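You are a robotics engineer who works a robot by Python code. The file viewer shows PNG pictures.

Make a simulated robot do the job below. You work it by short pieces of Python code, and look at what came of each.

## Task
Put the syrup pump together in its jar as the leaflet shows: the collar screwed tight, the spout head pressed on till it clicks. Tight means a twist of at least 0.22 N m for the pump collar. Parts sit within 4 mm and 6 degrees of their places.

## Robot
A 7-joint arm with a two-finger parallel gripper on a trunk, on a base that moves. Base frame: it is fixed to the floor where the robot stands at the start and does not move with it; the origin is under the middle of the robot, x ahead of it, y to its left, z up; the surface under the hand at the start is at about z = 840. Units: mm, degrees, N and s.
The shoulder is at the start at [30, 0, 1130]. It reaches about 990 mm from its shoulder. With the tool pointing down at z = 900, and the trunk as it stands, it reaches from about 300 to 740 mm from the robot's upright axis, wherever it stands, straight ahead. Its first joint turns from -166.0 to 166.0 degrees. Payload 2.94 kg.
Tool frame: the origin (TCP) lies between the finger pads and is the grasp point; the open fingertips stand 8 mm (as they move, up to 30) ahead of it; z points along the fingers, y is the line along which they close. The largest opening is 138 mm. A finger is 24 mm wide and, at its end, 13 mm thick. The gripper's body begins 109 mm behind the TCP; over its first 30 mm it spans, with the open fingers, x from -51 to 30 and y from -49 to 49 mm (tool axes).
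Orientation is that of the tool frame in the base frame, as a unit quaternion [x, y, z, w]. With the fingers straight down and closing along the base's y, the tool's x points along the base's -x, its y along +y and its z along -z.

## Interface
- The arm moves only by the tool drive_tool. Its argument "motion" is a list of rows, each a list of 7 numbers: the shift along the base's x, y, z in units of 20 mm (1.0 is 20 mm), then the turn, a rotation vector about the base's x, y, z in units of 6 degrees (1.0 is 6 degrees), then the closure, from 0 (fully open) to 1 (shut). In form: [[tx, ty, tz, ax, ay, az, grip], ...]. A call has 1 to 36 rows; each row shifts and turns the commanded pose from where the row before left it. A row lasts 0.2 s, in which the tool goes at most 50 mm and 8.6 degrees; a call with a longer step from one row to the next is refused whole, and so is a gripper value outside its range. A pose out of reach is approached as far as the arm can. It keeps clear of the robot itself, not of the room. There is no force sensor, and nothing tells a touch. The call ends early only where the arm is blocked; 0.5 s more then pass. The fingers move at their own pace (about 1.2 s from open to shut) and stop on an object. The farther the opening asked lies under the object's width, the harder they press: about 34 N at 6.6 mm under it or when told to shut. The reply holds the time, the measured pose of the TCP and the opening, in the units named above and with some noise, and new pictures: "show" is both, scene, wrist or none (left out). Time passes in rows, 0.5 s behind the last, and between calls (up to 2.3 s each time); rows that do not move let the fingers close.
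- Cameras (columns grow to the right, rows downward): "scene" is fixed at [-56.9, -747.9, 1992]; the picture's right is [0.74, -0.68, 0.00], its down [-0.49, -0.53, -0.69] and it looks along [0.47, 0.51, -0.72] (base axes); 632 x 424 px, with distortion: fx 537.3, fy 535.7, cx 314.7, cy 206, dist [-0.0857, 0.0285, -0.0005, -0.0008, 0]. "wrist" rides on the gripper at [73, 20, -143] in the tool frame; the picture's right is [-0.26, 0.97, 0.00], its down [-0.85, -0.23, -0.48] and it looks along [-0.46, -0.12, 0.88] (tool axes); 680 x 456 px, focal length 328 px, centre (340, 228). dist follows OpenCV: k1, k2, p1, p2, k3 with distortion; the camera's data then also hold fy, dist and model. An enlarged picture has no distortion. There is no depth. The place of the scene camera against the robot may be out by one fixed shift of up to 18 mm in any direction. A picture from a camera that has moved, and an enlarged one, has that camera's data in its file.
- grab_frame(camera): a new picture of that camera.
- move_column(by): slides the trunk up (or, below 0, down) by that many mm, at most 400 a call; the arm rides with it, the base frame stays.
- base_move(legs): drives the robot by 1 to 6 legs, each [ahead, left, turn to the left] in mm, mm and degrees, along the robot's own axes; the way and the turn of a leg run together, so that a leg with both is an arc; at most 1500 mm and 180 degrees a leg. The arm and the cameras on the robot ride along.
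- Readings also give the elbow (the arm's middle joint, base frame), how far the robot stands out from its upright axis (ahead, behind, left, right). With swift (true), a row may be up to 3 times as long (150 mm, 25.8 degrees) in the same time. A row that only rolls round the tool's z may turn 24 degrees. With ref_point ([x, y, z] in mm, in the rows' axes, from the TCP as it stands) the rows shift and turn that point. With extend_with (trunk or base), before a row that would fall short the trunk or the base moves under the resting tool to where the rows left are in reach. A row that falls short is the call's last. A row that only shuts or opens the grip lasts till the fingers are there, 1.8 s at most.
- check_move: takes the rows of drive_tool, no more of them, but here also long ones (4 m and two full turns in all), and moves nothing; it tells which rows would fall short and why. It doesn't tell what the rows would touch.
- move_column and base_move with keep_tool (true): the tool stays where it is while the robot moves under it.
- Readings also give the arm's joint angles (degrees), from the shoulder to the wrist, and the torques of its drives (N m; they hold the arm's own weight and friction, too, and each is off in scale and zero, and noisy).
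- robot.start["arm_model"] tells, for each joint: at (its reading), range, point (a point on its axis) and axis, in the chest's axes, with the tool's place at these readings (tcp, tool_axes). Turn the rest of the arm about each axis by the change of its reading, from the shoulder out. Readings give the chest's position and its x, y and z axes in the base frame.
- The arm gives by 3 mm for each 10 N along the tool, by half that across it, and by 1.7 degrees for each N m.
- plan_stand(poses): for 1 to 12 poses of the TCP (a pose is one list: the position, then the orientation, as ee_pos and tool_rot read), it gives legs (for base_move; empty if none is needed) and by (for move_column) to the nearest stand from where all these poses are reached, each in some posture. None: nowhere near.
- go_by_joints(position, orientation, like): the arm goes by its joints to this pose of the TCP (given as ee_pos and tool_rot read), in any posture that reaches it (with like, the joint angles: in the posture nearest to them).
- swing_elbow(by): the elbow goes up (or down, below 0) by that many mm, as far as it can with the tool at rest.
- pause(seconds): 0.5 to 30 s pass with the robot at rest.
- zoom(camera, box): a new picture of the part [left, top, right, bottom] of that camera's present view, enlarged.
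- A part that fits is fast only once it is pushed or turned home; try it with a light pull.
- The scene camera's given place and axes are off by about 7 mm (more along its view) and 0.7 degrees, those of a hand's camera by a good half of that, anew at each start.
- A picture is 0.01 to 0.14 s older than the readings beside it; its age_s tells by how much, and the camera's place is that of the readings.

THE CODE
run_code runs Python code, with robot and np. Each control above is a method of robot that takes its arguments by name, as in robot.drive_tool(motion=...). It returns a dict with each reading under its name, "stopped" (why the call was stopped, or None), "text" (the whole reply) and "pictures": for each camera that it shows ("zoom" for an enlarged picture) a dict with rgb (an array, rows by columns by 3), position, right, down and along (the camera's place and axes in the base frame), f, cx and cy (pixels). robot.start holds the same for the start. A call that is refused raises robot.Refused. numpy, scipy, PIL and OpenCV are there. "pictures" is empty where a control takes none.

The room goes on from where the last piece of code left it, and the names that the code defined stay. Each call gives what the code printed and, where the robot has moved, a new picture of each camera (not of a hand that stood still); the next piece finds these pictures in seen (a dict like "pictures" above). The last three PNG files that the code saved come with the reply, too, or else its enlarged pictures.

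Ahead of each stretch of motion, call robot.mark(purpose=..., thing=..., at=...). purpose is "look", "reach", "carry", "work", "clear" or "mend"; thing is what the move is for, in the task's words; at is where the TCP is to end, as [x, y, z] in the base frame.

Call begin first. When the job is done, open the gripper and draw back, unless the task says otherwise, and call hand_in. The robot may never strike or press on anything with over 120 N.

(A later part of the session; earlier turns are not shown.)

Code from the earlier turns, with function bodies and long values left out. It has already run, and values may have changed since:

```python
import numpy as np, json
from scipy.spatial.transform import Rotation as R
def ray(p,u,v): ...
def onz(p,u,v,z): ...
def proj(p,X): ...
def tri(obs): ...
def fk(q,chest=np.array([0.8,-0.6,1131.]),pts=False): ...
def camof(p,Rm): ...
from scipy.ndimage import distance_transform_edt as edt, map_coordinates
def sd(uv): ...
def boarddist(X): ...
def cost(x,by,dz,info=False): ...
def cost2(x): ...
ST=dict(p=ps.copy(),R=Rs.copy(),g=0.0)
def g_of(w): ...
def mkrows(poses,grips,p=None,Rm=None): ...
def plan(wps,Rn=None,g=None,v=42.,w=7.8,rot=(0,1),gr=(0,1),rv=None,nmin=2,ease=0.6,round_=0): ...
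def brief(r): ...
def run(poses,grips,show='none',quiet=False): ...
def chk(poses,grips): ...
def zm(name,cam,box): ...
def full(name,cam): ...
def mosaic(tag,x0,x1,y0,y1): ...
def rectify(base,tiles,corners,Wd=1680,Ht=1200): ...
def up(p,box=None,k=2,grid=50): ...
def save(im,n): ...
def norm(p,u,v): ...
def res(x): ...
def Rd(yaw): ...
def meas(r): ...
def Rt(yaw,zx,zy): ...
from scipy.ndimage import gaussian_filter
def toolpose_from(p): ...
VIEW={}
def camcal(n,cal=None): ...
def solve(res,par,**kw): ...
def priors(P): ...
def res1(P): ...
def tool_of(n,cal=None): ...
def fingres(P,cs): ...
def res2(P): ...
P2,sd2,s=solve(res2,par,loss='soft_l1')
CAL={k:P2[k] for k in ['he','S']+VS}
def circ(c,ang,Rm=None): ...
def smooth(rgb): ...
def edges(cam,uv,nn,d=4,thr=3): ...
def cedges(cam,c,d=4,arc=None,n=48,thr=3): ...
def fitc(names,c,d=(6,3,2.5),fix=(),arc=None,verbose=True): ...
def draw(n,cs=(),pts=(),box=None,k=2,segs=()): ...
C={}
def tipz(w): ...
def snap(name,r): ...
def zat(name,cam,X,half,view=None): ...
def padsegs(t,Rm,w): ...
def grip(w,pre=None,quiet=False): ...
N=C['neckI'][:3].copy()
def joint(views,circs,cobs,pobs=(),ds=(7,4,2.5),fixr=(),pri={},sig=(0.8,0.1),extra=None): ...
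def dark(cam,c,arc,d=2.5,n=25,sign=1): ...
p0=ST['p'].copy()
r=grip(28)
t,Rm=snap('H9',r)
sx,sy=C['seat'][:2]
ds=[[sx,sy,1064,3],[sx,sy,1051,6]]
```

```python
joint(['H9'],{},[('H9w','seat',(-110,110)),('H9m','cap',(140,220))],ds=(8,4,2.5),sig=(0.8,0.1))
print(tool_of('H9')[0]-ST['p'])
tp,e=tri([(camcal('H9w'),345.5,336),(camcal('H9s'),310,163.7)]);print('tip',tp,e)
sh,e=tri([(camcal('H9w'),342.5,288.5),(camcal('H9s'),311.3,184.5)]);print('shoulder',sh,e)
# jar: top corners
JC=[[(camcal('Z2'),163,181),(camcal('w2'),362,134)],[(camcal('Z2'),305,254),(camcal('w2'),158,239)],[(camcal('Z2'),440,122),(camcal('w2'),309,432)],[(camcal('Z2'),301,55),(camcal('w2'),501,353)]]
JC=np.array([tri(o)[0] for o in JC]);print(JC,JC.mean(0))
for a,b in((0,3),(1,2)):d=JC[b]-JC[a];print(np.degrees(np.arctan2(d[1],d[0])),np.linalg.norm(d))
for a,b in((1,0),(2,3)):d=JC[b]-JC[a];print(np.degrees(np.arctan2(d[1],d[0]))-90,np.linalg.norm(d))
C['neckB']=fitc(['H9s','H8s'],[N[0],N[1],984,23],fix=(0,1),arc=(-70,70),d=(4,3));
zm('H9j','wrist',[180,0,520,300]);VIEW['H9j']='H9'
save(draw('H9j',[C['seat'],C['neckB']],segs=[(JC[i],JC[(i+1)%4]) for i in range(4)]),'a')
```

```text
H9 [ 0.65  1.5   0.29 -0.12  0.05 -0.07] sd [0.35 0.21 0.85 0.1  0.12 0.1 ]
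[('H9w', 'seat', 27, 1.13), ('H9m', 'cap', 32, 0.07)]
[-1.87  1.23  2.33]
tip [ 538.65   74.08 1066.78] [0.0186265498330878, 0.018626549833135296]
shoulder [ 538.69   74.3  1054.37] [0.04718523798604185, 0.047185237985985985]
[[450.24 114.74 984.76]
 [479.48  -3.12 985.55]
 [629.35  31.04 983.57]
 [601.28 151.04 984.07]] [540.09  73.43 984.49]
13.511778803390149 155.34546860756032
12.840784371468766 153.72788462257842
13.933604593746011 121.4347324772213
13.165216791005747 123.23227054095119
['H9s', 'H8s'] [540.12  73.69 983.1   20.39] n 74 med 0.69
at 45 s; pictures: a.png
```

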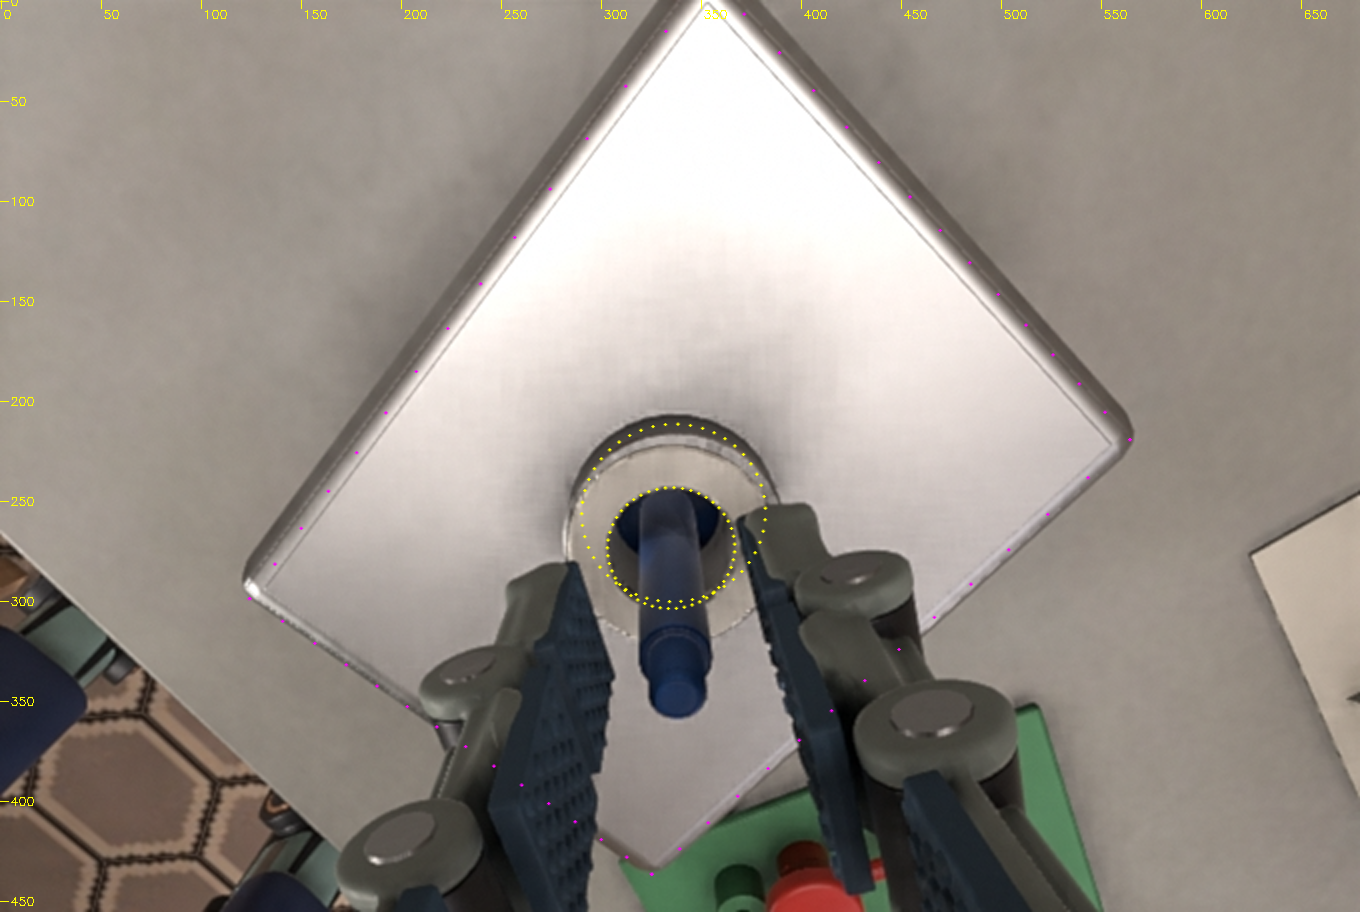

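```python
cam=camcal('H9j');LID=np.array([onz(cam,u,v,985) for u,v in[(353.5,1.5),(555.5,221),(132.5,293.5)]]);LID=np.vstack([LID,LID[1]+LID[2]-LID[0]]);print(LID,LID.mean(0),[np.degrees(np.arctan2(*(LID[0]-LID[k])[1::-1])) for k in(1,2)])
robot.mark(purpose='reach',thing='pump collar',at=[498,-254.6,878])
pl=plan([[541,72,1108],[530,-20,1112],[505,-210,1000],[498.2,-254,925],[498.2,-254.6,877.5]],Rd(205),g=g_of(74),rot=(0.1,0.9),gr=(0.12,0.7),v=40,w=8.5,ease=0.6)
print(len(pl[0]));chk(*pl)
r=run(*pl)
t,Rm=snap('G5',r)
zat('G5w','wrist',C['collar'][:3],125,'G5');zat('G5s','scene',C['collar'][:3],53)
save(draw('G5w',[C['collar'],C['hole']],segs=padsegs(t,Rm,r['width'])),'a');save(draw('G5s',[C['collar']],segs=padsegs(t,Rm,r['width'])),'b')
```

```text
[[598.7  147.6  985.  ]
 [625.52  33.62 985.  ]
 [455.33 114.73 985.  ]
 [482.14   0.76 985.  ]] [540.42  74.18 985.  ] [np.float64(103.23845183144428), np.float64(12.909487977153473)]
26
every row is in reach
stopped None t 50.3 pos [ 497.5 -253.5  878.7] cmd [ 498.2 -254.6  877.5] w 73.3 rot err [-0.07  0.34 -0.18] 
 q [33.5, 53.0, 7.1, 92.8, -10.3, 35.1, -45.6] tau [1.11, -17.14, 0.43, -6.88, -0.11, -0.12, -0.1]
G5 tool [ 499.13 -255.4   877.87] -cmd [ 0.93 -0.8   0.37] ee-tool [-1.63  1.9   0.83] rot [-0.23  0.22 -0.28]
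at 50 s; pictures: scene, wrist, a.png, b.png
```

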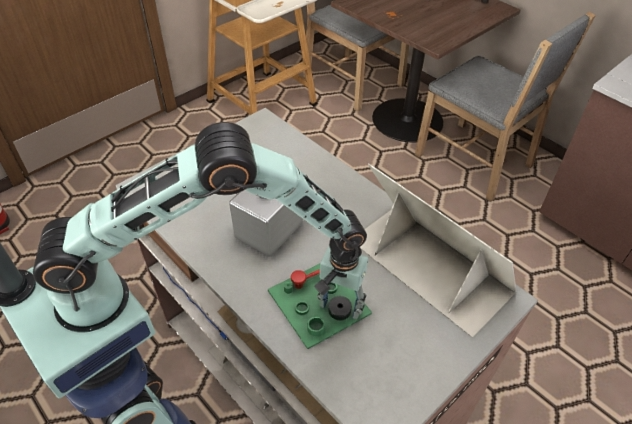

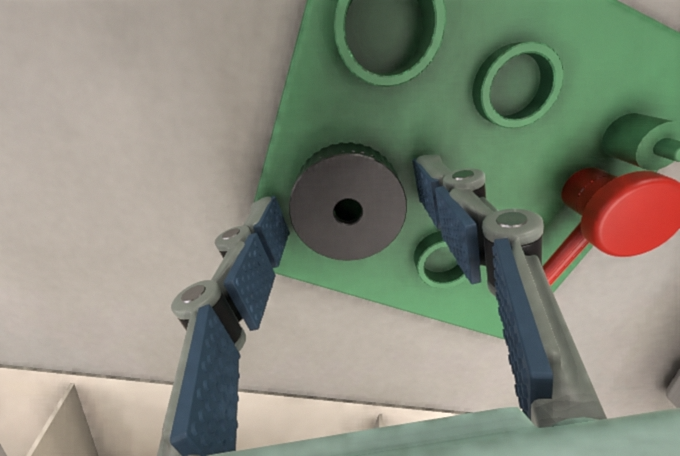

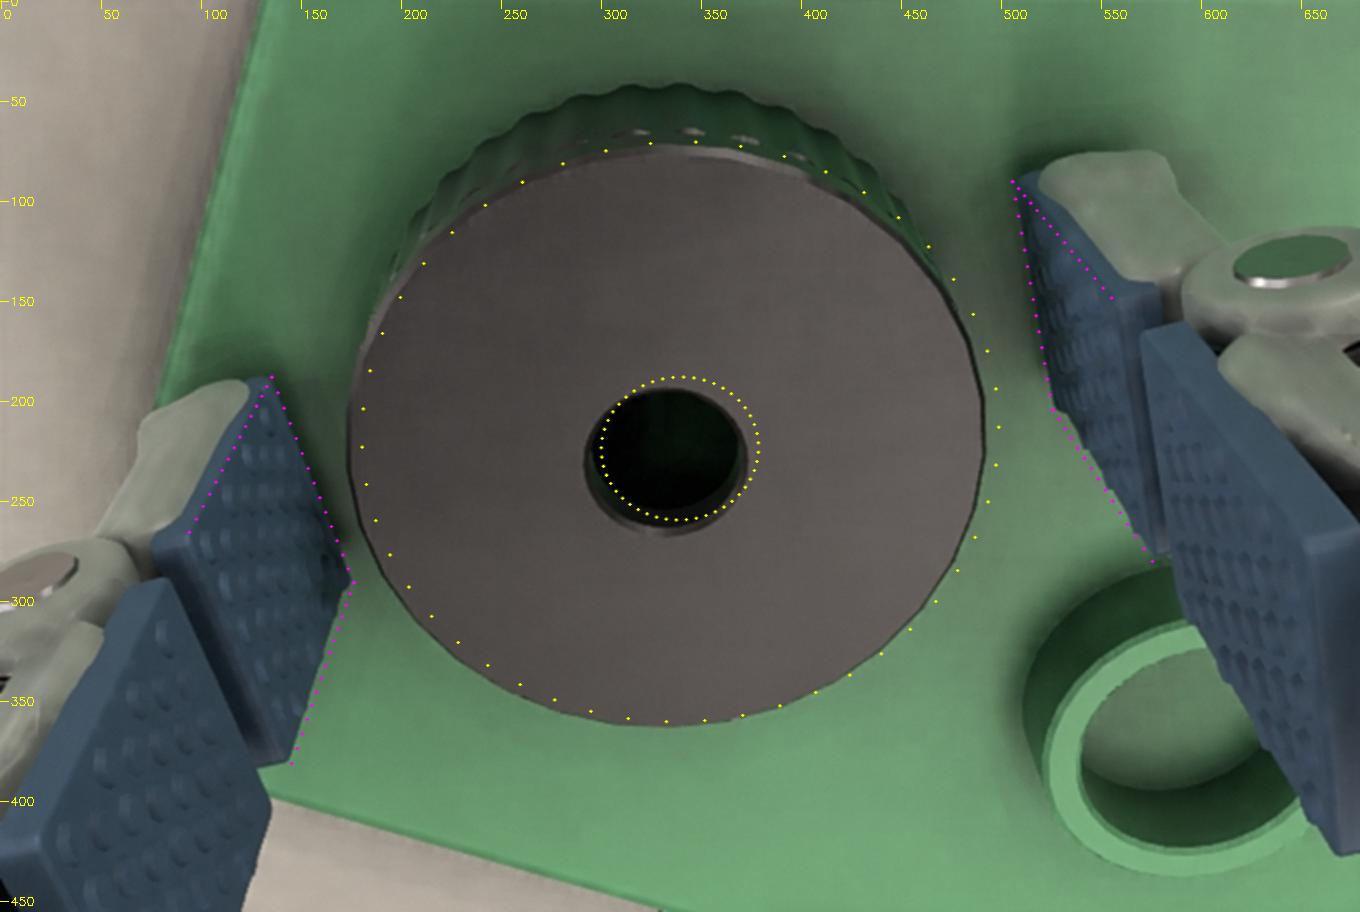

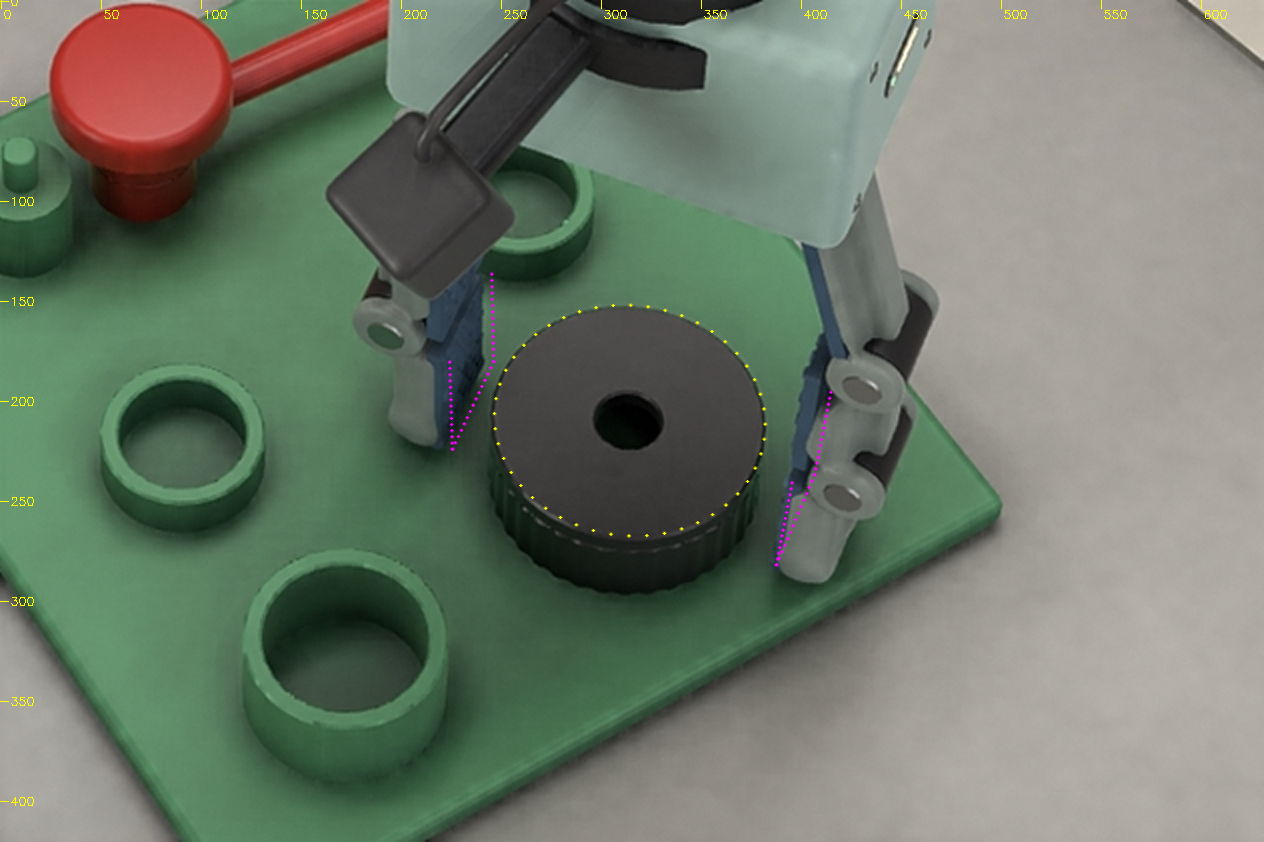

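```python
zm('G5h','wrist',[520,100,680,300]);VIEW['G5h']='G5'
c=fitc(['G5w'],C['collar']+np.r_[Rm@[-0.5,-1.3,0],0],fix=(2,),arc=(70,290));o=Rm.T@(c[:3]-t);print('collar in tool',o)
sh=Rm@[o[0],o[1],0];sh[2]=0
r=grip(49,pre=(sh,64))
t,Rm=snap('G6',r);zat('G6w','wrist',C['collar'][:3],125,'G6')
c=fitc(['G6w'],np.r_[(t+Rm@[0,0,10.5])[:2],867.3,28.55],fix=(2,),arc=(120,240));print('collar in tool',Rm.T@(c[:3]-t))
if 53<r['width']<60:
    robot.mark(purpose='carry',thing='pump collar',at=[539,74,1113])
    p0=ST['p'].copy()
    pl=plan([p0+[0,2,35],[510,-170,1040],[530,-20,1125],[538.5,62,1128],[539.3,74,1113]],Rd(345),rot=(0.07,0.95),v=40,w=8.5,ease=0.55)
    print(len(pl[0]));chk(*pl)
save(draw('G6w',[c],segs=padsegs(t,Rm,r['width'])),'a')
```

```text
['G5w'] [ 498.47 -255.84  867.3    28.79] n 44 med 0.16
collar in tool [ 0.73 -0.11 10.57]
stopped None t 51.2 pos [ 497.4 -253.9  878.5] cmd [ 497.59 -255.    877.5 ] w 57.6 rot err [-0.07  0.34 -0.18] 
 q [33.5, 53.0, 7.1, 92.8, -10.3, 35.1, -45.6] tau [0.62, -16.99, 0.65, -6.84, -0.04, 0.05, -0.06]
G6 tool [ 498.96 -255.74  877.68] -cmd [ 1.38 -0.74  0.18] ee-tool [-1.56  1.84  0.82] rot [-0.25  0.2  -0.27]
['G6w'] [ 499.02 -255.63  867.3    28.94] n 48 med 0.13
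collar in tool [-0.15  0.09 10.38]
24
every row is in reach
at 51 s; pictures: scene, wrist, a.png
```

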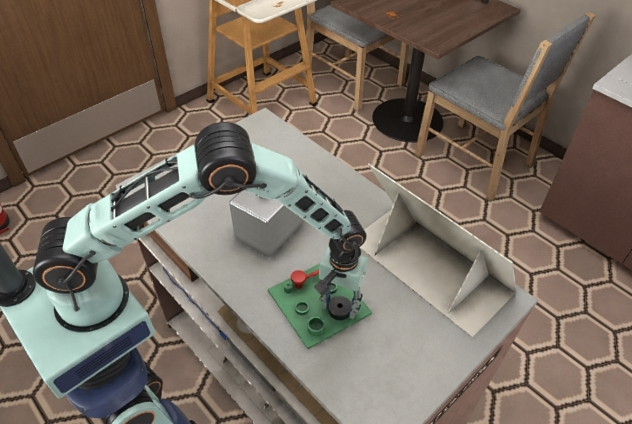

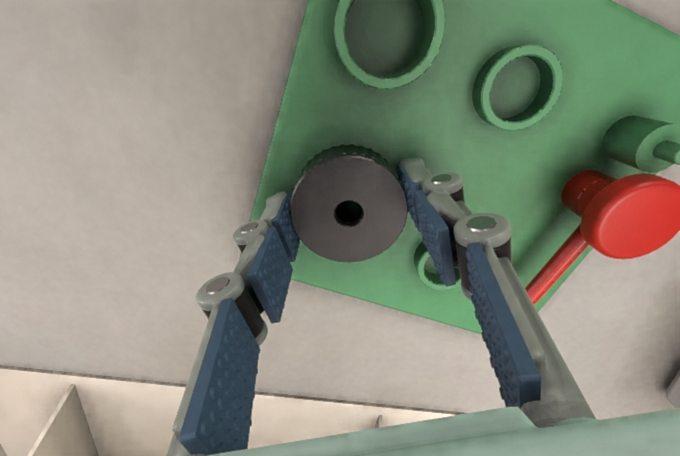

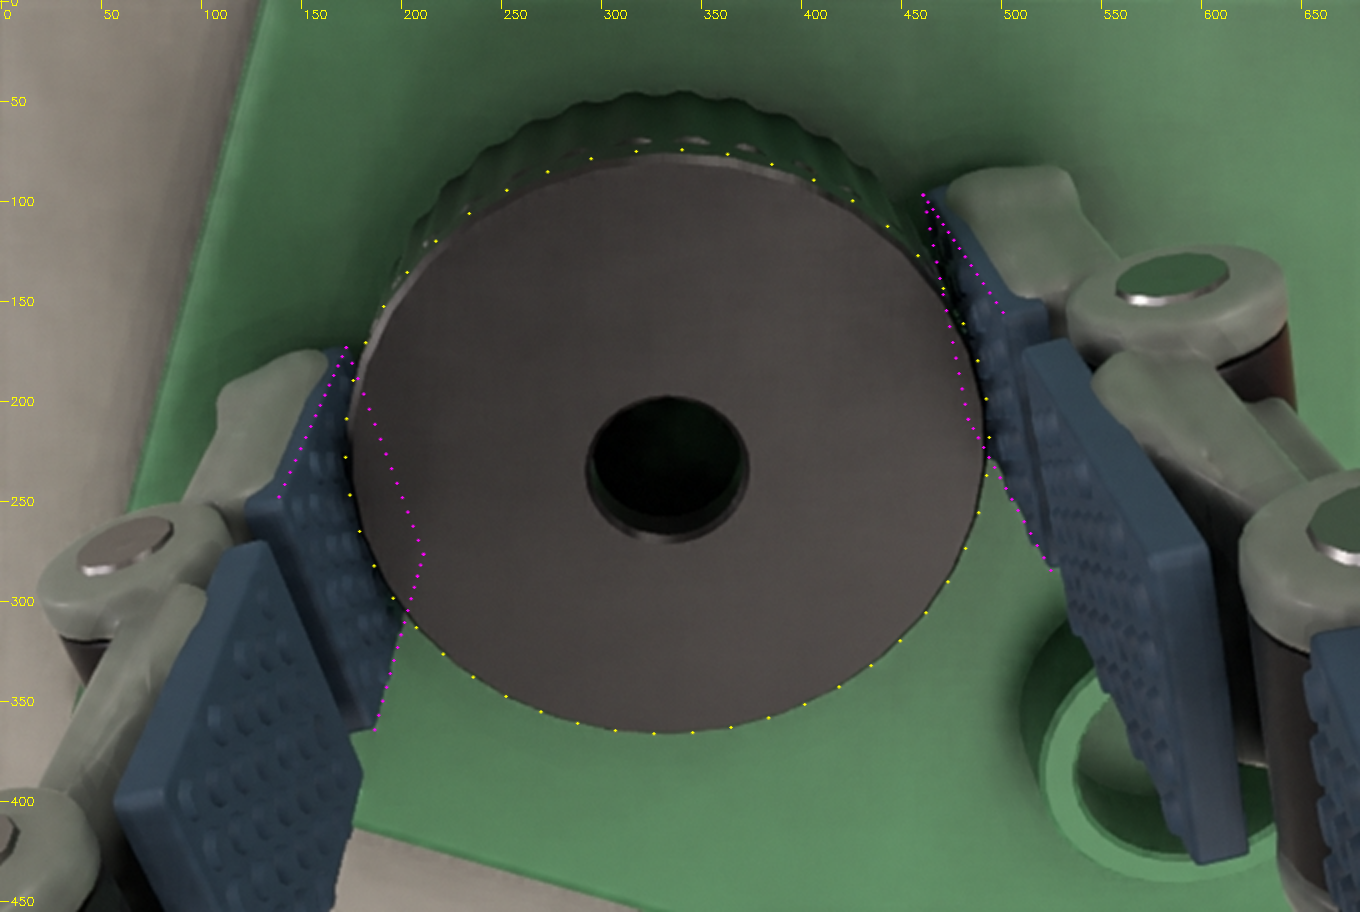

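```python
r=run(*pl)
t,Rm=snap('K1',r)
zm('K1j','wrist',[170,0,540,300]);VIEW['K1j']='K1';zat('K1w','wrist',t+Rm@[0,0,25],125,'K1');zat('K1s','scene',N+[0,0,50],53)
co=np.r_[t+Rm@[0,0,10.4],28.7];stem=[[*tp,3],[*sh_,6]] if 'sh_' in globals() else [[*tp,3],[538.69,74.3,1054.4,6]]
save(draw('K1j',[co,C['seatO']]+stem,pts=LID),'a');save(draw('K1s',[co,C['seat']]+stem,box=[206,50,426,350],k=3),'b')
```

```text
stopped None t 56.5 pos [ 539.3   73.7 1114.8] cmd [ 539.3   74.  1113. ] w 57.6 rot err [-0.01 -0.11 -0.17] 
 q [26.2, 35.3, 48.7, 93.6, -28.8, 64.1, -134.8] tau [1.08, -13.4, 3.68, -8.31, 0.01, -0.11, -0.12]
K1 tool [ 537.44   73.3  1113.3 ] -cmd [-1.86 -0.7   0.3 ] ee-tool [1.86 0.4  1.5 ] rot [ 0.21 -0.21 -0.24]
at 56 s; pictures: scene, wrist, a.png, b.png
```

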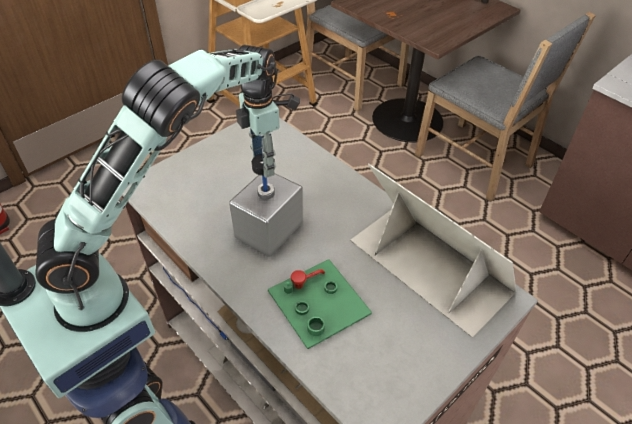

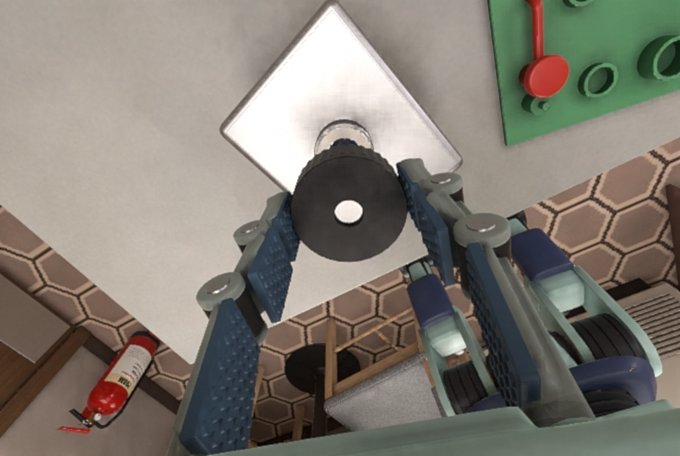

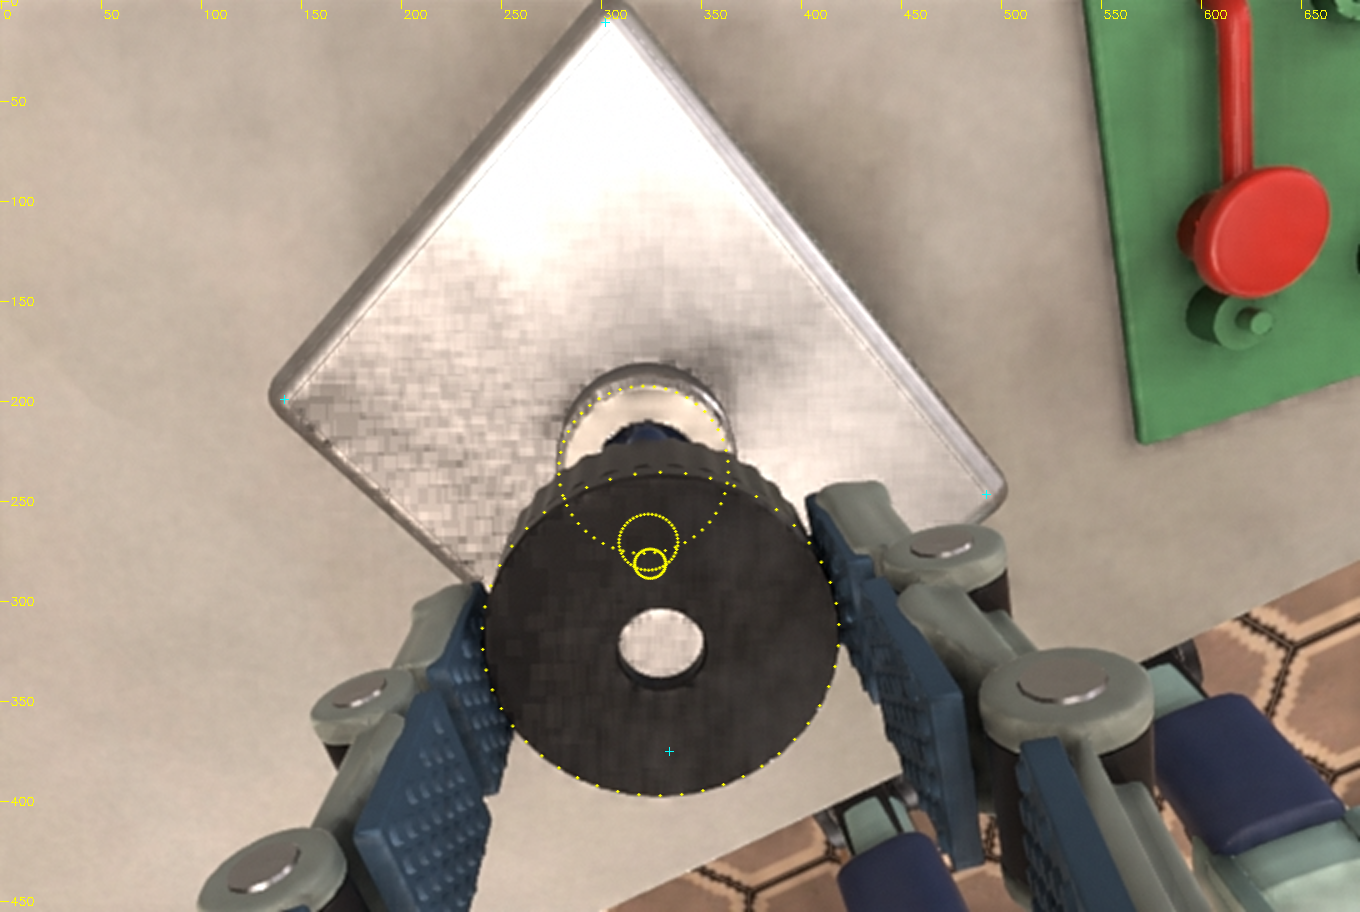

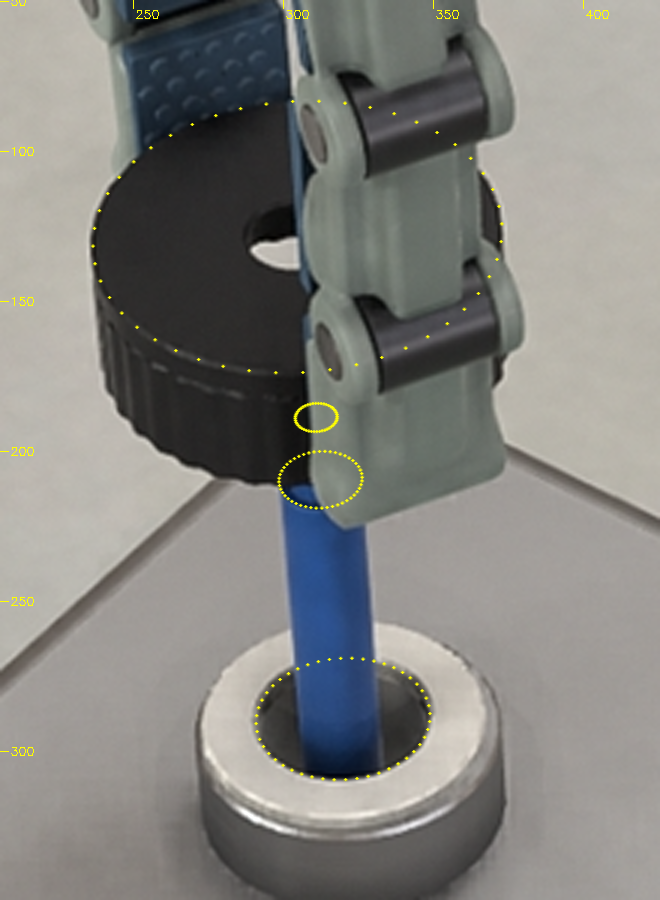

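```python
zat('K1n','wrist',N,57,'K1')
P=joint(['K1'],{'co':co},[('K1n','seatO',(-60,60)),('K1w','co',(110,250)),('K1w','co',(-50,50)),('K1s','co',(-110,-75)),('K1s','co',(-65,0))],
 [('K1j',LID[0],143,199.5),('K1j',LID[1],303.5,11),('K1j',LID[3],493,246.5),('K1j',P2['peg'],630,160.5)],ds=(6,4,2.5),sig=(0.8,0.1))
t,Rm=tool_of('K1');print('tool',t,t-ST['p'],'collar in tool',Rm.T@(C['co'][:3]-t))
print('to tip',tp[:2]-C['co'][:2],'to neck',C['neckI'][:2]-C['co'][:2],C['neckO'])
save(draw('K1n',[C['seat'],C['seatO'],C['neckO']]),'a');save(draw('K1s',[C['co'],C['seat']],box=[206,50,426,350],k=3),'b')
```

```text
K1 [ 0.56  1.02 -1.59  0.02  0.05 -0.06] sd [0.53 0.44 0.43 0.09 0.12 0.12]
co [ 537.69   74.45 1101.46   28.73] sd [0.13 0.16 0.22 0.09]
[('K1n', 'seatO', 32, 0.23), ('K1w', 'co', 32, 0.23), ('K1w', 'co', 30, 0.22), ('K1s', 'co', 32, 0.22), ('K1s', 'co', 28, 0.12)]
tool [ 537.91   74.44 1111.79] [-1.39  0.44 -1.21] collar in tool [-0.24  0.09 10.33]
to tip [ 0.97 -0.37] to neck [ 2.25 -0.77] [ 539.95   73.85 1002.83   22.28]
at 56 s; pictures: a.png, b.png
```

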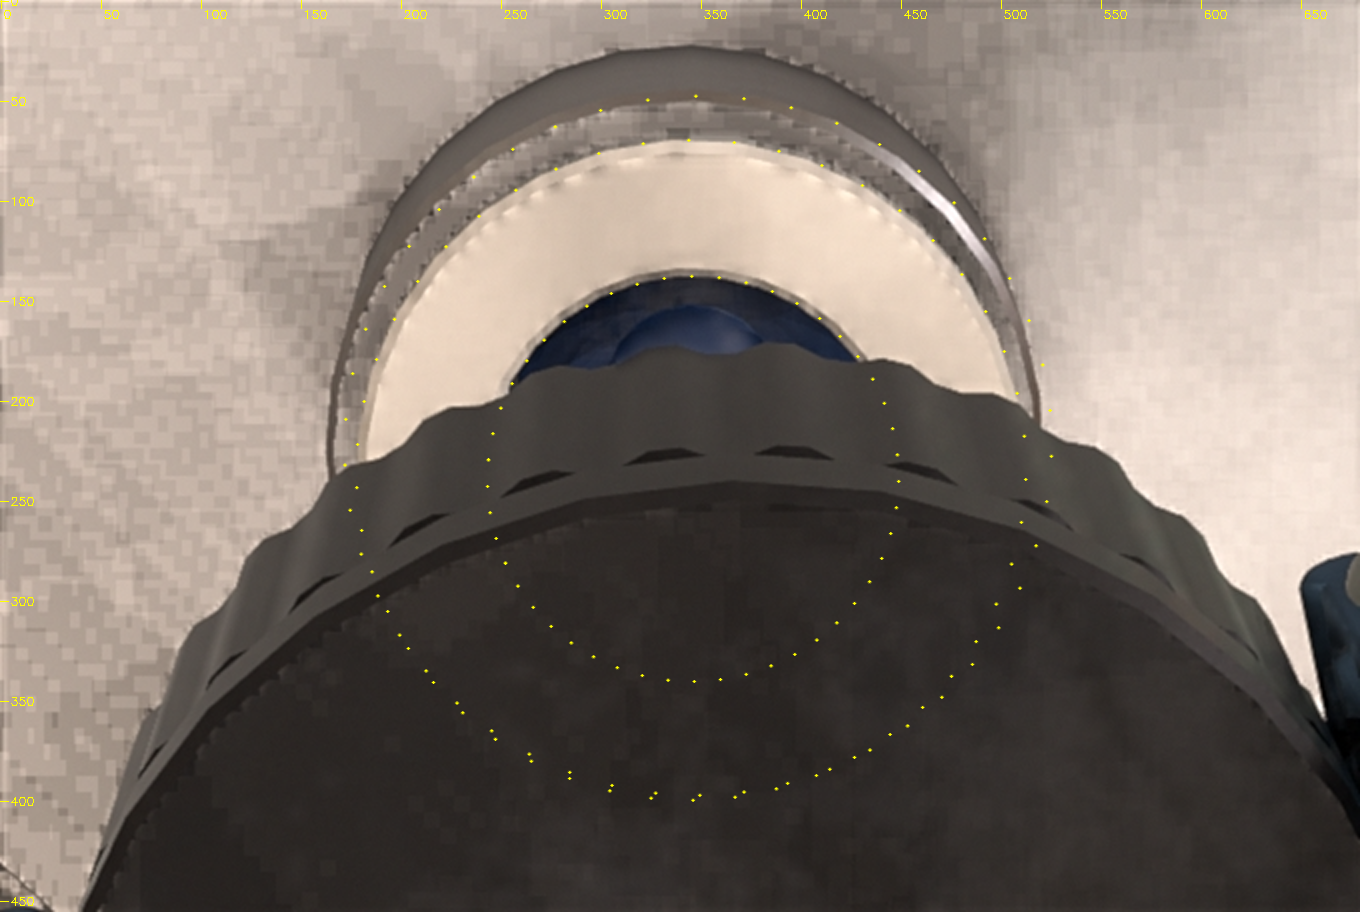

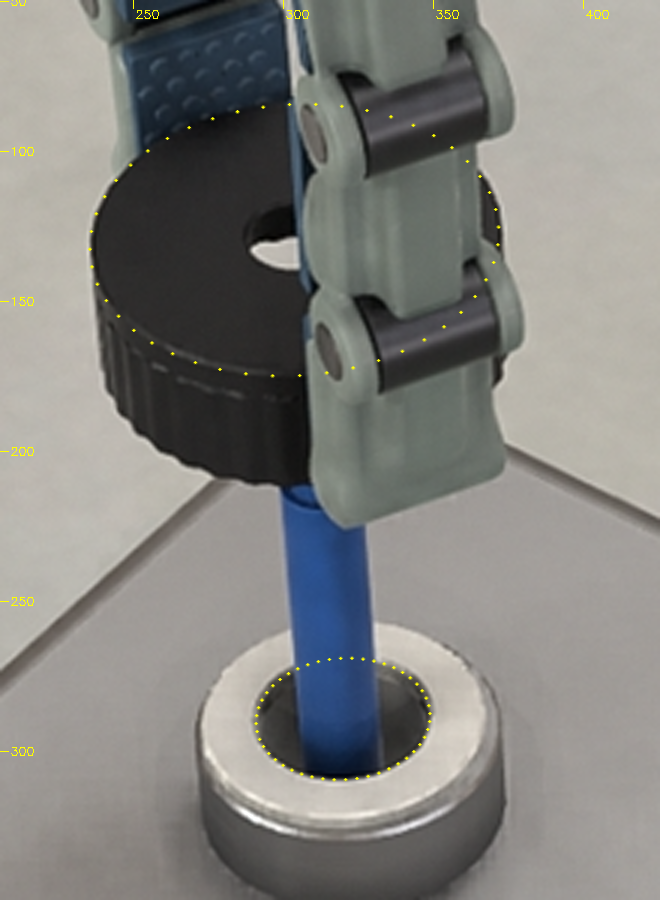

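```python
NK=np.array([540.3,74.3]);p0=ST['p'].copy()
robot.mark(purpose='carry',thing='pump collar',at=[541.8,73.8,1044])
r=run(*plan([p0+[1.1,-0.3,-20],p0+[1.3,-0.3,-48],p0+[2.5,-0.15,-69]],v=9))
t,Rm=snap('K2',r)
zm('K2j','wrist',[150,0,560,300]);VIEW['K2j']='K2';zat('K2w','wrist',t+Rm@[0,0,15],125,'K2');zat('K2s','scene',N+[0,0,25],53)
co=np.r_[t+Rm@[-0.2,0.1,10.4],28.73]
save(draw('K2j',[co,[*tp,3]],pts=LID),'a');save(draw('K2s',[co,[*NK,1003,22.8],[*tp,3]],box=[206,80,426,350],k=3),'b')
```

```text
stopped None t 58.7 pos [ 541.4   74.  1045.5] cmd [ 541.8    73.85 1044.  ] w 57.6 rot err [ 0.    0.   -0.17] 
 q [23.5, 40.9, 44.6, 96.7, -33.4, 56.3, -131.6] tau [0.76, -14.46, 3.68, -7.55, -0.1, -0.13, -0.01]
K2 tool [ 541.09   75.9  1044.45] -cmd [-0.71  2.05  0.45] ee-tool [ 0.31 -1.9   1.05] rot [ 0.26 -0.2  -0.2 ]
at 59 s; pictures: scene, wrist, a.png, b.png
```

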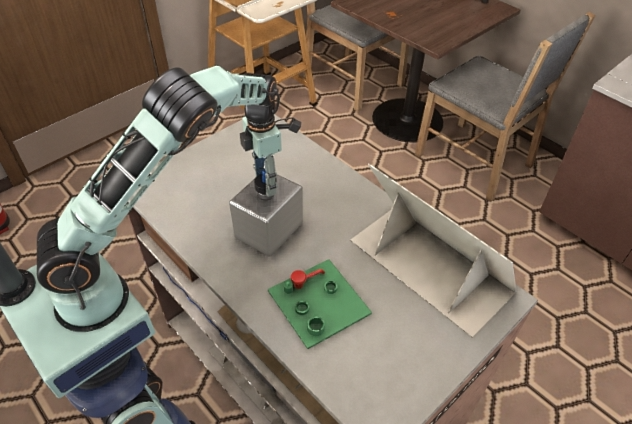

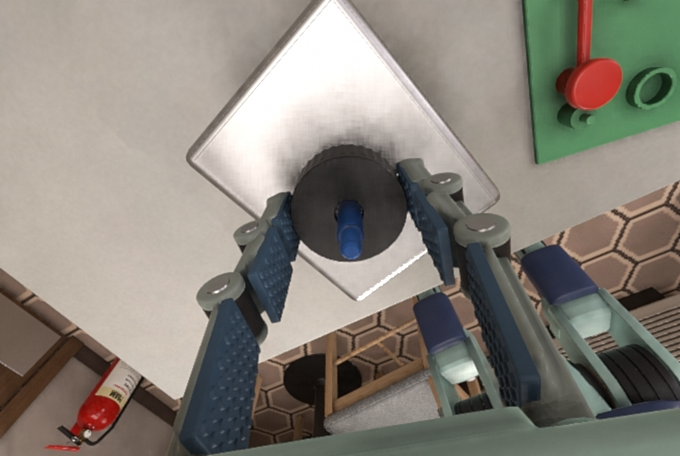

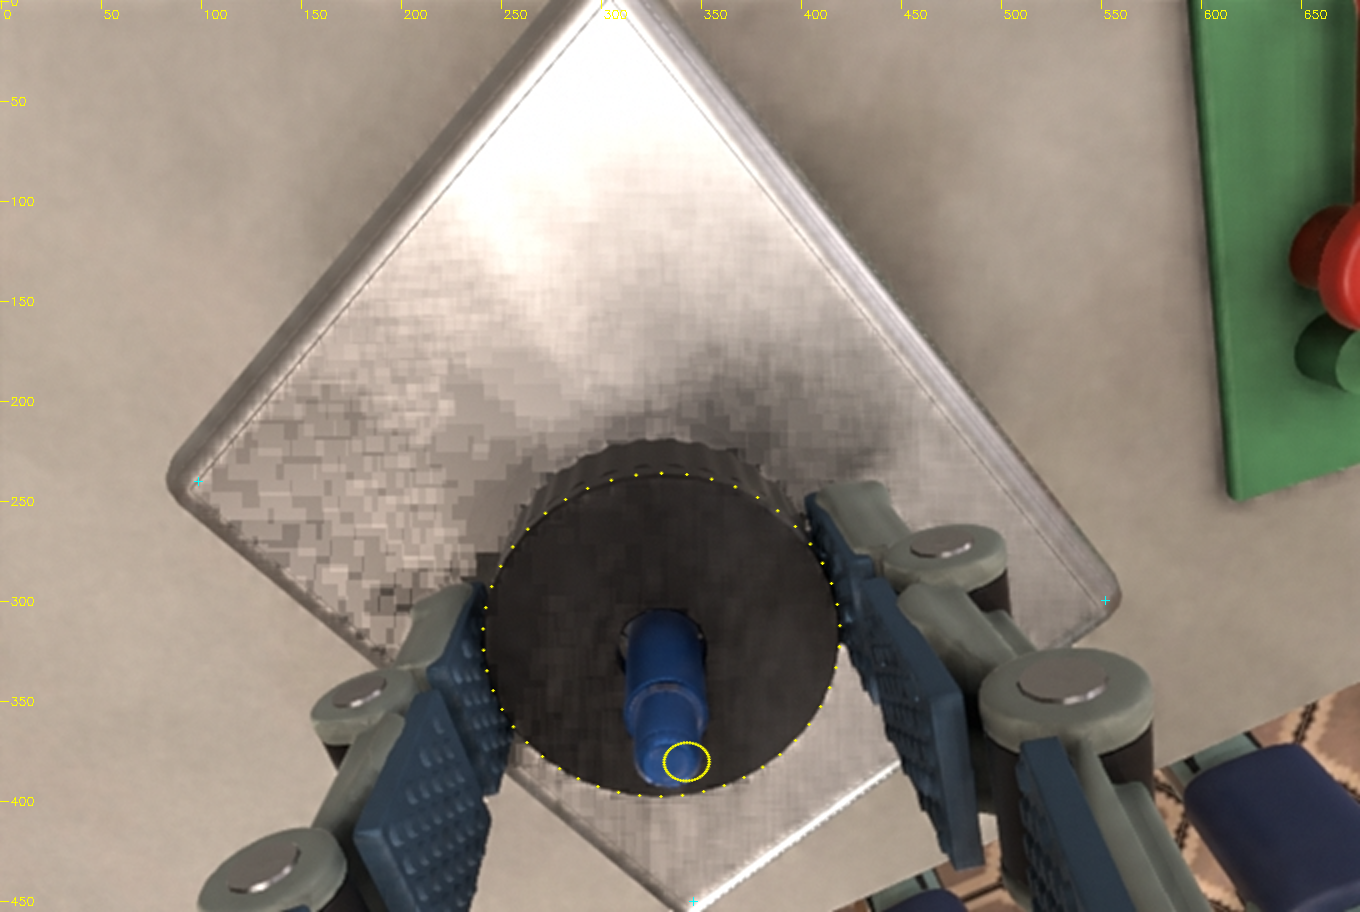

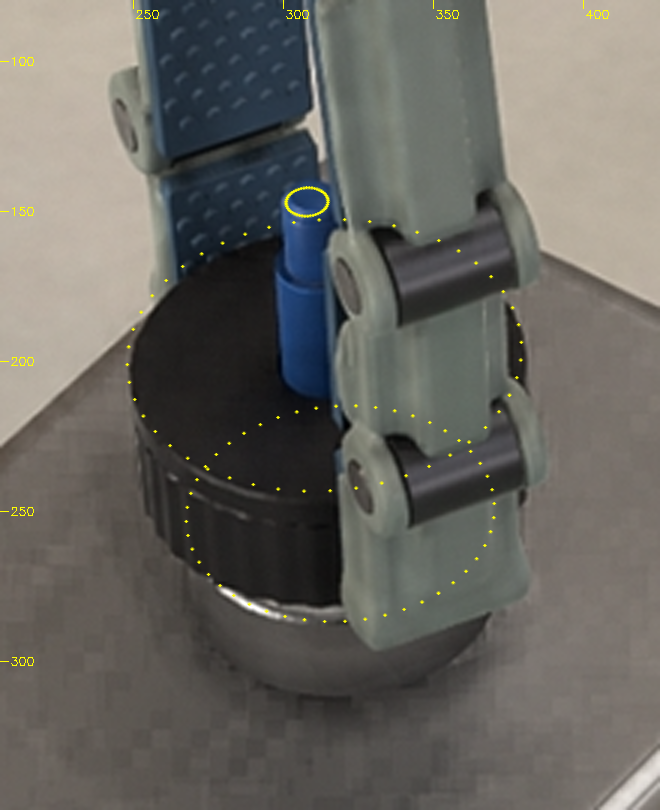

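```python
def lidpts(L,n=14):   # L: x,y,z,yaw,half length,half width
    c,s_=np.cos(np.radians(L[3])),np.sin(np.radians(L[3]));ex=np.array([c,s_,0]);ey=np.array([-s_,c,0]);P=[];T=[]
    for u in np.linspace(-.92,.92,n):
        for sg in(-1,1):
            P+=[L[:3]+ex*u*L[4]+ey*sg*L[5],L[:3]+ey*u*L[5]+ex*sg*L[4]];T+=[ex,ey]
    return np.array(P),np.array(T)
def lidedges(cam,L,d=3):
    P,T=lidpts(L);uv=proj(cam,P);tn=proj(cam,P+T)-uv;nn=np.stack([tn[:,1],-tn[:,0]],1);nn/=np.linalg.norm(nn,axis=1)[:,None]
    g=cam['rgb'].astype(float).mean(2);G=gaussian_filter(g,0.7)-gaussian_filter(g,1.6);tt=np.arange(-d,d+.01,.1);tn/=np.linalg.norm(tn,axis=1)[:,None]
    V=0
    for k in range(-5,6):
        X=uv[:,None]+nn[:,None]*tt[None,:,None]+tn[:,None]*k;V=V+map_coordinates(G,[X[...,1]-.5,X[...,0]-.5],order=1,mode='nearest')/11
    j=V.argmin(1);H,W=g.shape;br=map_coordinates(gaussian_filter(g,3),[uv[:,1]-.5,uv[:,0]-.5],order=1)
    ok=(j>0)&(j<len(tt)-1)&(V.min(1)<-0.8)&(uv.min(1)>6)&(uv[:,0]<W-6)&(uv[:,1]<H-6)&(br>110)
    return np.where(ok)[0],(uv+nn*tt[j][:,None])[ok],nn[ok]
def lidextra(names,L=None,d=3):
    E=[(n,lidedges(camcal(n),LM,d)) for n in names];print('lid pts',[len(e[1][0]) for e in E])
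    return lambda P,cs:[((proj(camcal(n,{**CAL,**P}),lidpts(P.get('LM',LM))[0][i])-e)*nn).sum(1)/1.0 for n,(i,e,nn) in E if len(i)]
LM=np.array([540.4,74.2,985,13.1,73.5,58.55])
CAL['K2']=np.array([-0.4,-1.4,-0.8,0,0,0])
for it in range(2):
    joint(['K2'],{'co':np.r_[tool_of('K2')[0]-[0,0,10.35],28.73]},[('K2w','co',(110,150)),('K2w','co',(-150,-110)),('K2w','co',(-50,50)),('K2s','co',(-130,-75)),('K2s','co',(-65,0))],ds=(4,2.5),extra=lidextra(['K2j']))
t,Rm=tool_of('K2');print('tool',t,t-ST['p'],'collar in tool',Rm.T@(C['co'][:3]-t),'to neck',NK-C['co'][:2])
save(draw('K2j',[C['co']],pts=lidpts(LM)[0][::3]),'a')
```

```text
lid pts [37]
K2 [ 0.22 -0.51 -1.12 -0.06  0.01  0.02] sd [0.33 0.43 0.26 0.12 0.09 0.08]
co [ 540.97   75.3  1032.81   28.77] sd [0.11 0.13 0.2  0.05]
[('K2w', 'co', 32, 0.28), ('K2w', 'co', 32, 0.18), ('K2w', 'co', 29, 0.28), ('K2s', 'co', 31, 0.4), ('K2s', 'co', 31, 0.74)]
lid pts [41]
K2 [ 0.19 -0.4  -1.28 -0.06  0.    0.02] sd [0.32 0.42 0.24 0.12 0.09 0.07]
co [ 541.     75.39 1032.72   28.75] sd [0.1  0.12 0.2  0.05]
[('K2w', 'co', 32, 0.31), ('K2w', 'co', 32, 0.19), ('K2w', 'co', 29, 0.29), ('K2s', 'co', 30, 0.37), ('K2s', 'co', 31, 0.74)]
tool [ 541.27   75.32 1043.13] [-0.53  1.47 -0.87] collar in tool [-0.3   0.05 10.41] to neck [-0.7  -1.09]
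at 59 s; pictures: a.png
```

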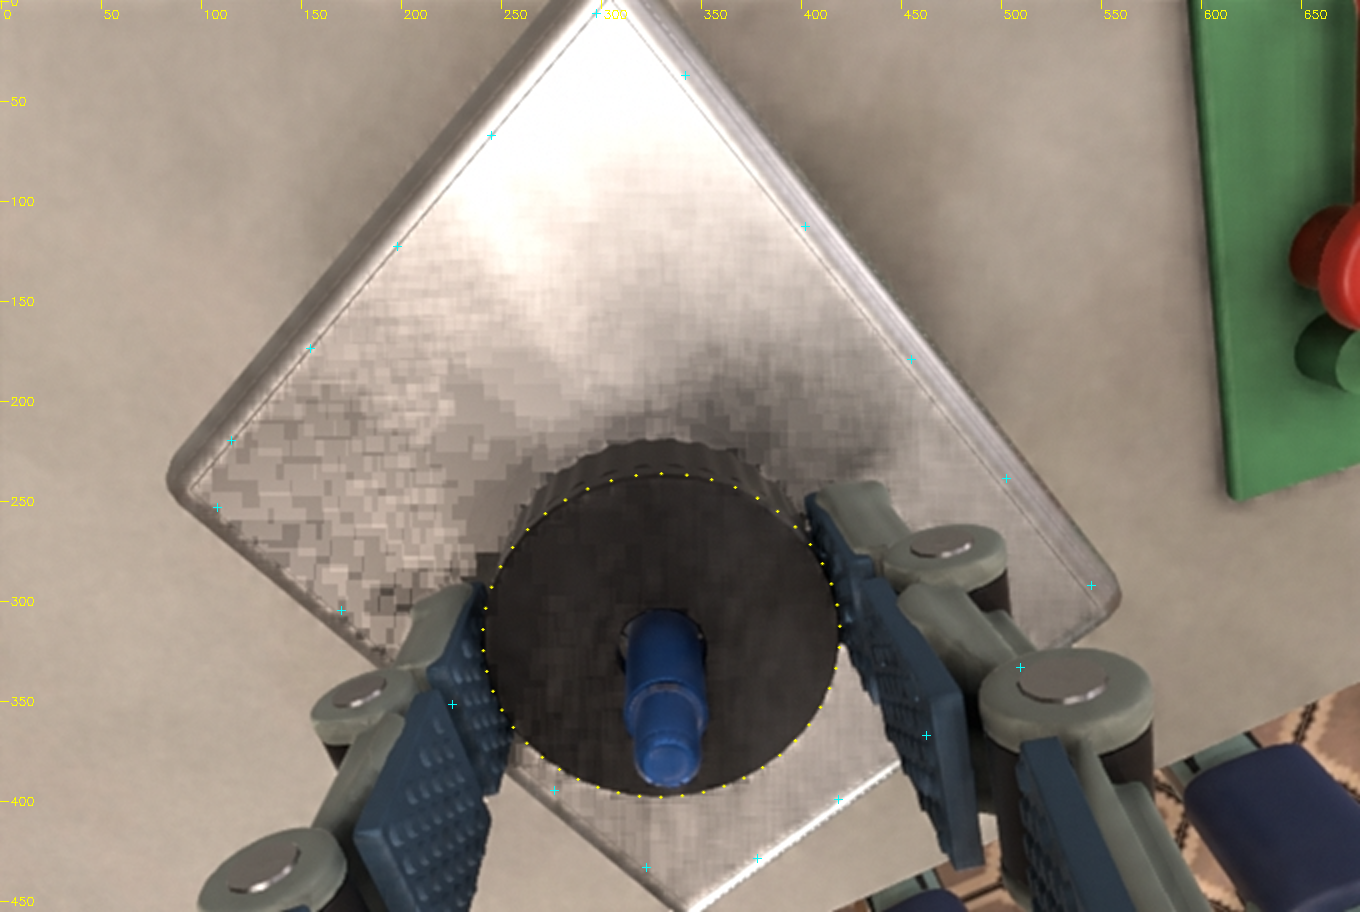

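```python
def lidc(L,i):
    c,s_=np.cos(np.radians(L[3])),np.sin(np.radians(L[3]));a,b=[(1,1),(1,-1),(-1,1),(-1,-1)][i]
    return L[:3]+a*L[4]*np.array([c,s_,0])+b*L[5]*np.array([-s_,c,0])
LO=[('H9j',0,353.5,1.5),('H9j',1,555.5,221),('H9j',2,132.5,293.5),('K2j',0,94.5,243.5),('K2j',3,549,302.5),('K2j',1,303.5,-1),('K1j',0,143,199.5),('K1j',1,303.5,11),('K1j',3,493,246.5)]
def ex(P,cs): return [(proj(camcal(n,{**CAL,**P}),lidc(P['LM'],i))[0]-[u,v])/0.8 for n,i,u,v in LO]
C['co1']=np.array([537.69,74.45,1101.46,28.73])
P=joint(['H9','K1','K2'],{'LM':LM,'co':C['co'],'co1':C['co1']},[('H9w','seat',(-110,110)),('K1n','seatO',(-60,60)),('K1w','co1',(110,250)),('K1w','co1',(-50,50)),('K1s','co1',(-110,-75)),('K1s','co1',(-65,0)),('K2w','co',(110,150)),('K2w','co',(-150,-110)),('K2w','co',(-50,50)),('K2s','co',(-130,-75)),('K2s','co',(-65,0))],ds=(3,2.5),extra=ex,sig=(1,0.1))
LM=C['LM'];print('to neck',NK-C['co'][:2],LM[:2]-C['co'][:2]);print(ex(P,None))
```

```text
H9 [ 0.28  0.62 -0.82  0.02 -0.05  0.  ] sd [0.44 0.4  0.77 0.11 0.12 0.09]
K1 [ 0.5   1.05 -1.69  0.03  0.03  0.  ] sd [0.47 0.46 0.44 0.1  0.11 0.09]
K2 [-0.02 -1.08 -0.38 -0.06  0.   -0.  ] sd [0.46 0.57 0.75 0.14 0.09 0.09]
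LM [541.19  74.63 987.07  13.14  72.45  57.64] sd [0.39 0.24 1.01 0.12 0.55 0.36]
co [ 540.68   74.8  1033.32   28.81] sd [0.22 0.33 0.38 0.12]
co1 [ 537.68   74.44 1101.43   28.71] sd [0.12 0.16 0.22 0.09]
[('H9w', 'seat', 30, 0.91), ('K1n', 'seatO', 32, 0.29), ('K1w', 'co1', 32, 0.25), ('K1w', 'co1', 30, 0.25), ('K1s', 'co1', 32, 0.16), ('K1s', 'co1', 29, 0.1), ('K2w', 'co', 32, 0.3), ('K2w', 'co', 32, 0.19), ('K2w', 'co', 29, 0.29), ('K2s', 'co', 30, 0.36), ('K2s', 'co', 31, 0.81)]
to neck [-0.38 -0.5 ] [ 0.51 -0.17]
[array([ 0.59, -1.37]), array([-0.01, -0.21]), array([1.03, 0.18]), array([0.79, 0.42]), array([-1.4 , -0.19]), array([ 0.44, -1.08]), array([-0.22,  0.95]), array([0.04, 2.49]), array([1.52, 1.4 ])]
at 59 s; pictures: none, as the robot has not moved
```

```python
def jac(q,chest):
    p,Rm,P=fk(q,chest,True);J=np.zeros((6,7))
    for i in range(7):
        qq=np.array(q,float);qq[i]+=0.01;p2,R2=fk(qq,chest);J[:3,i]=(p2-p)/np.radians(.01)/1000;J[3:,i]=R.from_matrix(R2@Rm.T).as_rotvec()/np.radians(.01)
    return J
def state(name,r,pic=True):
    t,Rm=snap(name,r)
    zat(name+'w','wrist',t+Rm@[0,0,15],125,name);zat(name+'s','scene',N+[0,0,25],53);zm(name+'j','wrist',[130,0,580,330]);VIEW[name+'j']=name
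    pf=fk(r['joint angles'],np.array(r['chest position']))[0];print('fk-cmd',pf-ST['p'],'ee-cmd',np.array(r['ee_pos'])-ST['p'])
    c=fitc([name+'w'],np.r_[t+Rm@[-.3,0,10.4],28.77],fix=(3,),d=(4,2.5),verbose=False);print('collar in tool',Rm.T@(c[:3]-t))
    return t,Rm,c
robot.mark(purpose='work',thing='pump collar',at=[541.6,73.4,1022])
p0=ST['p'].copy()
r=run(*plan([p0+[-0.3,-0.5,-4],p0+[-0.3,-0.5,-13]],v=3.5))
t,Rm,c=state('K3',r)
cs=fitc(['K3s'],[540.4,74.4,1020.3,28.77],fix=(0,1,3),arc=(-65,0),d=(5,2.5))
save(draw('K3s',[cs,[*NK,985,22.8]],box=[206,80,426,350],k=3),'b')
```

```text
stopped None t 60.1 pos [ 542.    73.7 1031.9] cmd [ 541.5    73.35 1031.  ] w 57.6 rot err [-0.01 -0.11 -0.17] 
 q [23.1, 41.9, 43.8, 97.2, -34.3, 54.9, -131.1] tau [0.83, -14.0, 3.56, -7.62, -0.07, -0.11, -0.05]
K3 tool [ 540.24   73.57 1032.51] -cmd [-1.26  0.22  1.51] ee-tool [ 1.76  0.13 -0.61] rot [ 0.26 -0.24 -0.27]
fk-cmd [ 0.61 -0.42  1.45] ee-cmd [0.5  0.35 0.9 ]
collar in tool [-0.39  0.07 10.61]
['K3s'] [ 540.4    74.4  1019.54   28.77] n 39 med 0.3
at 60 s; pictures: scene, wrist, b.png
```

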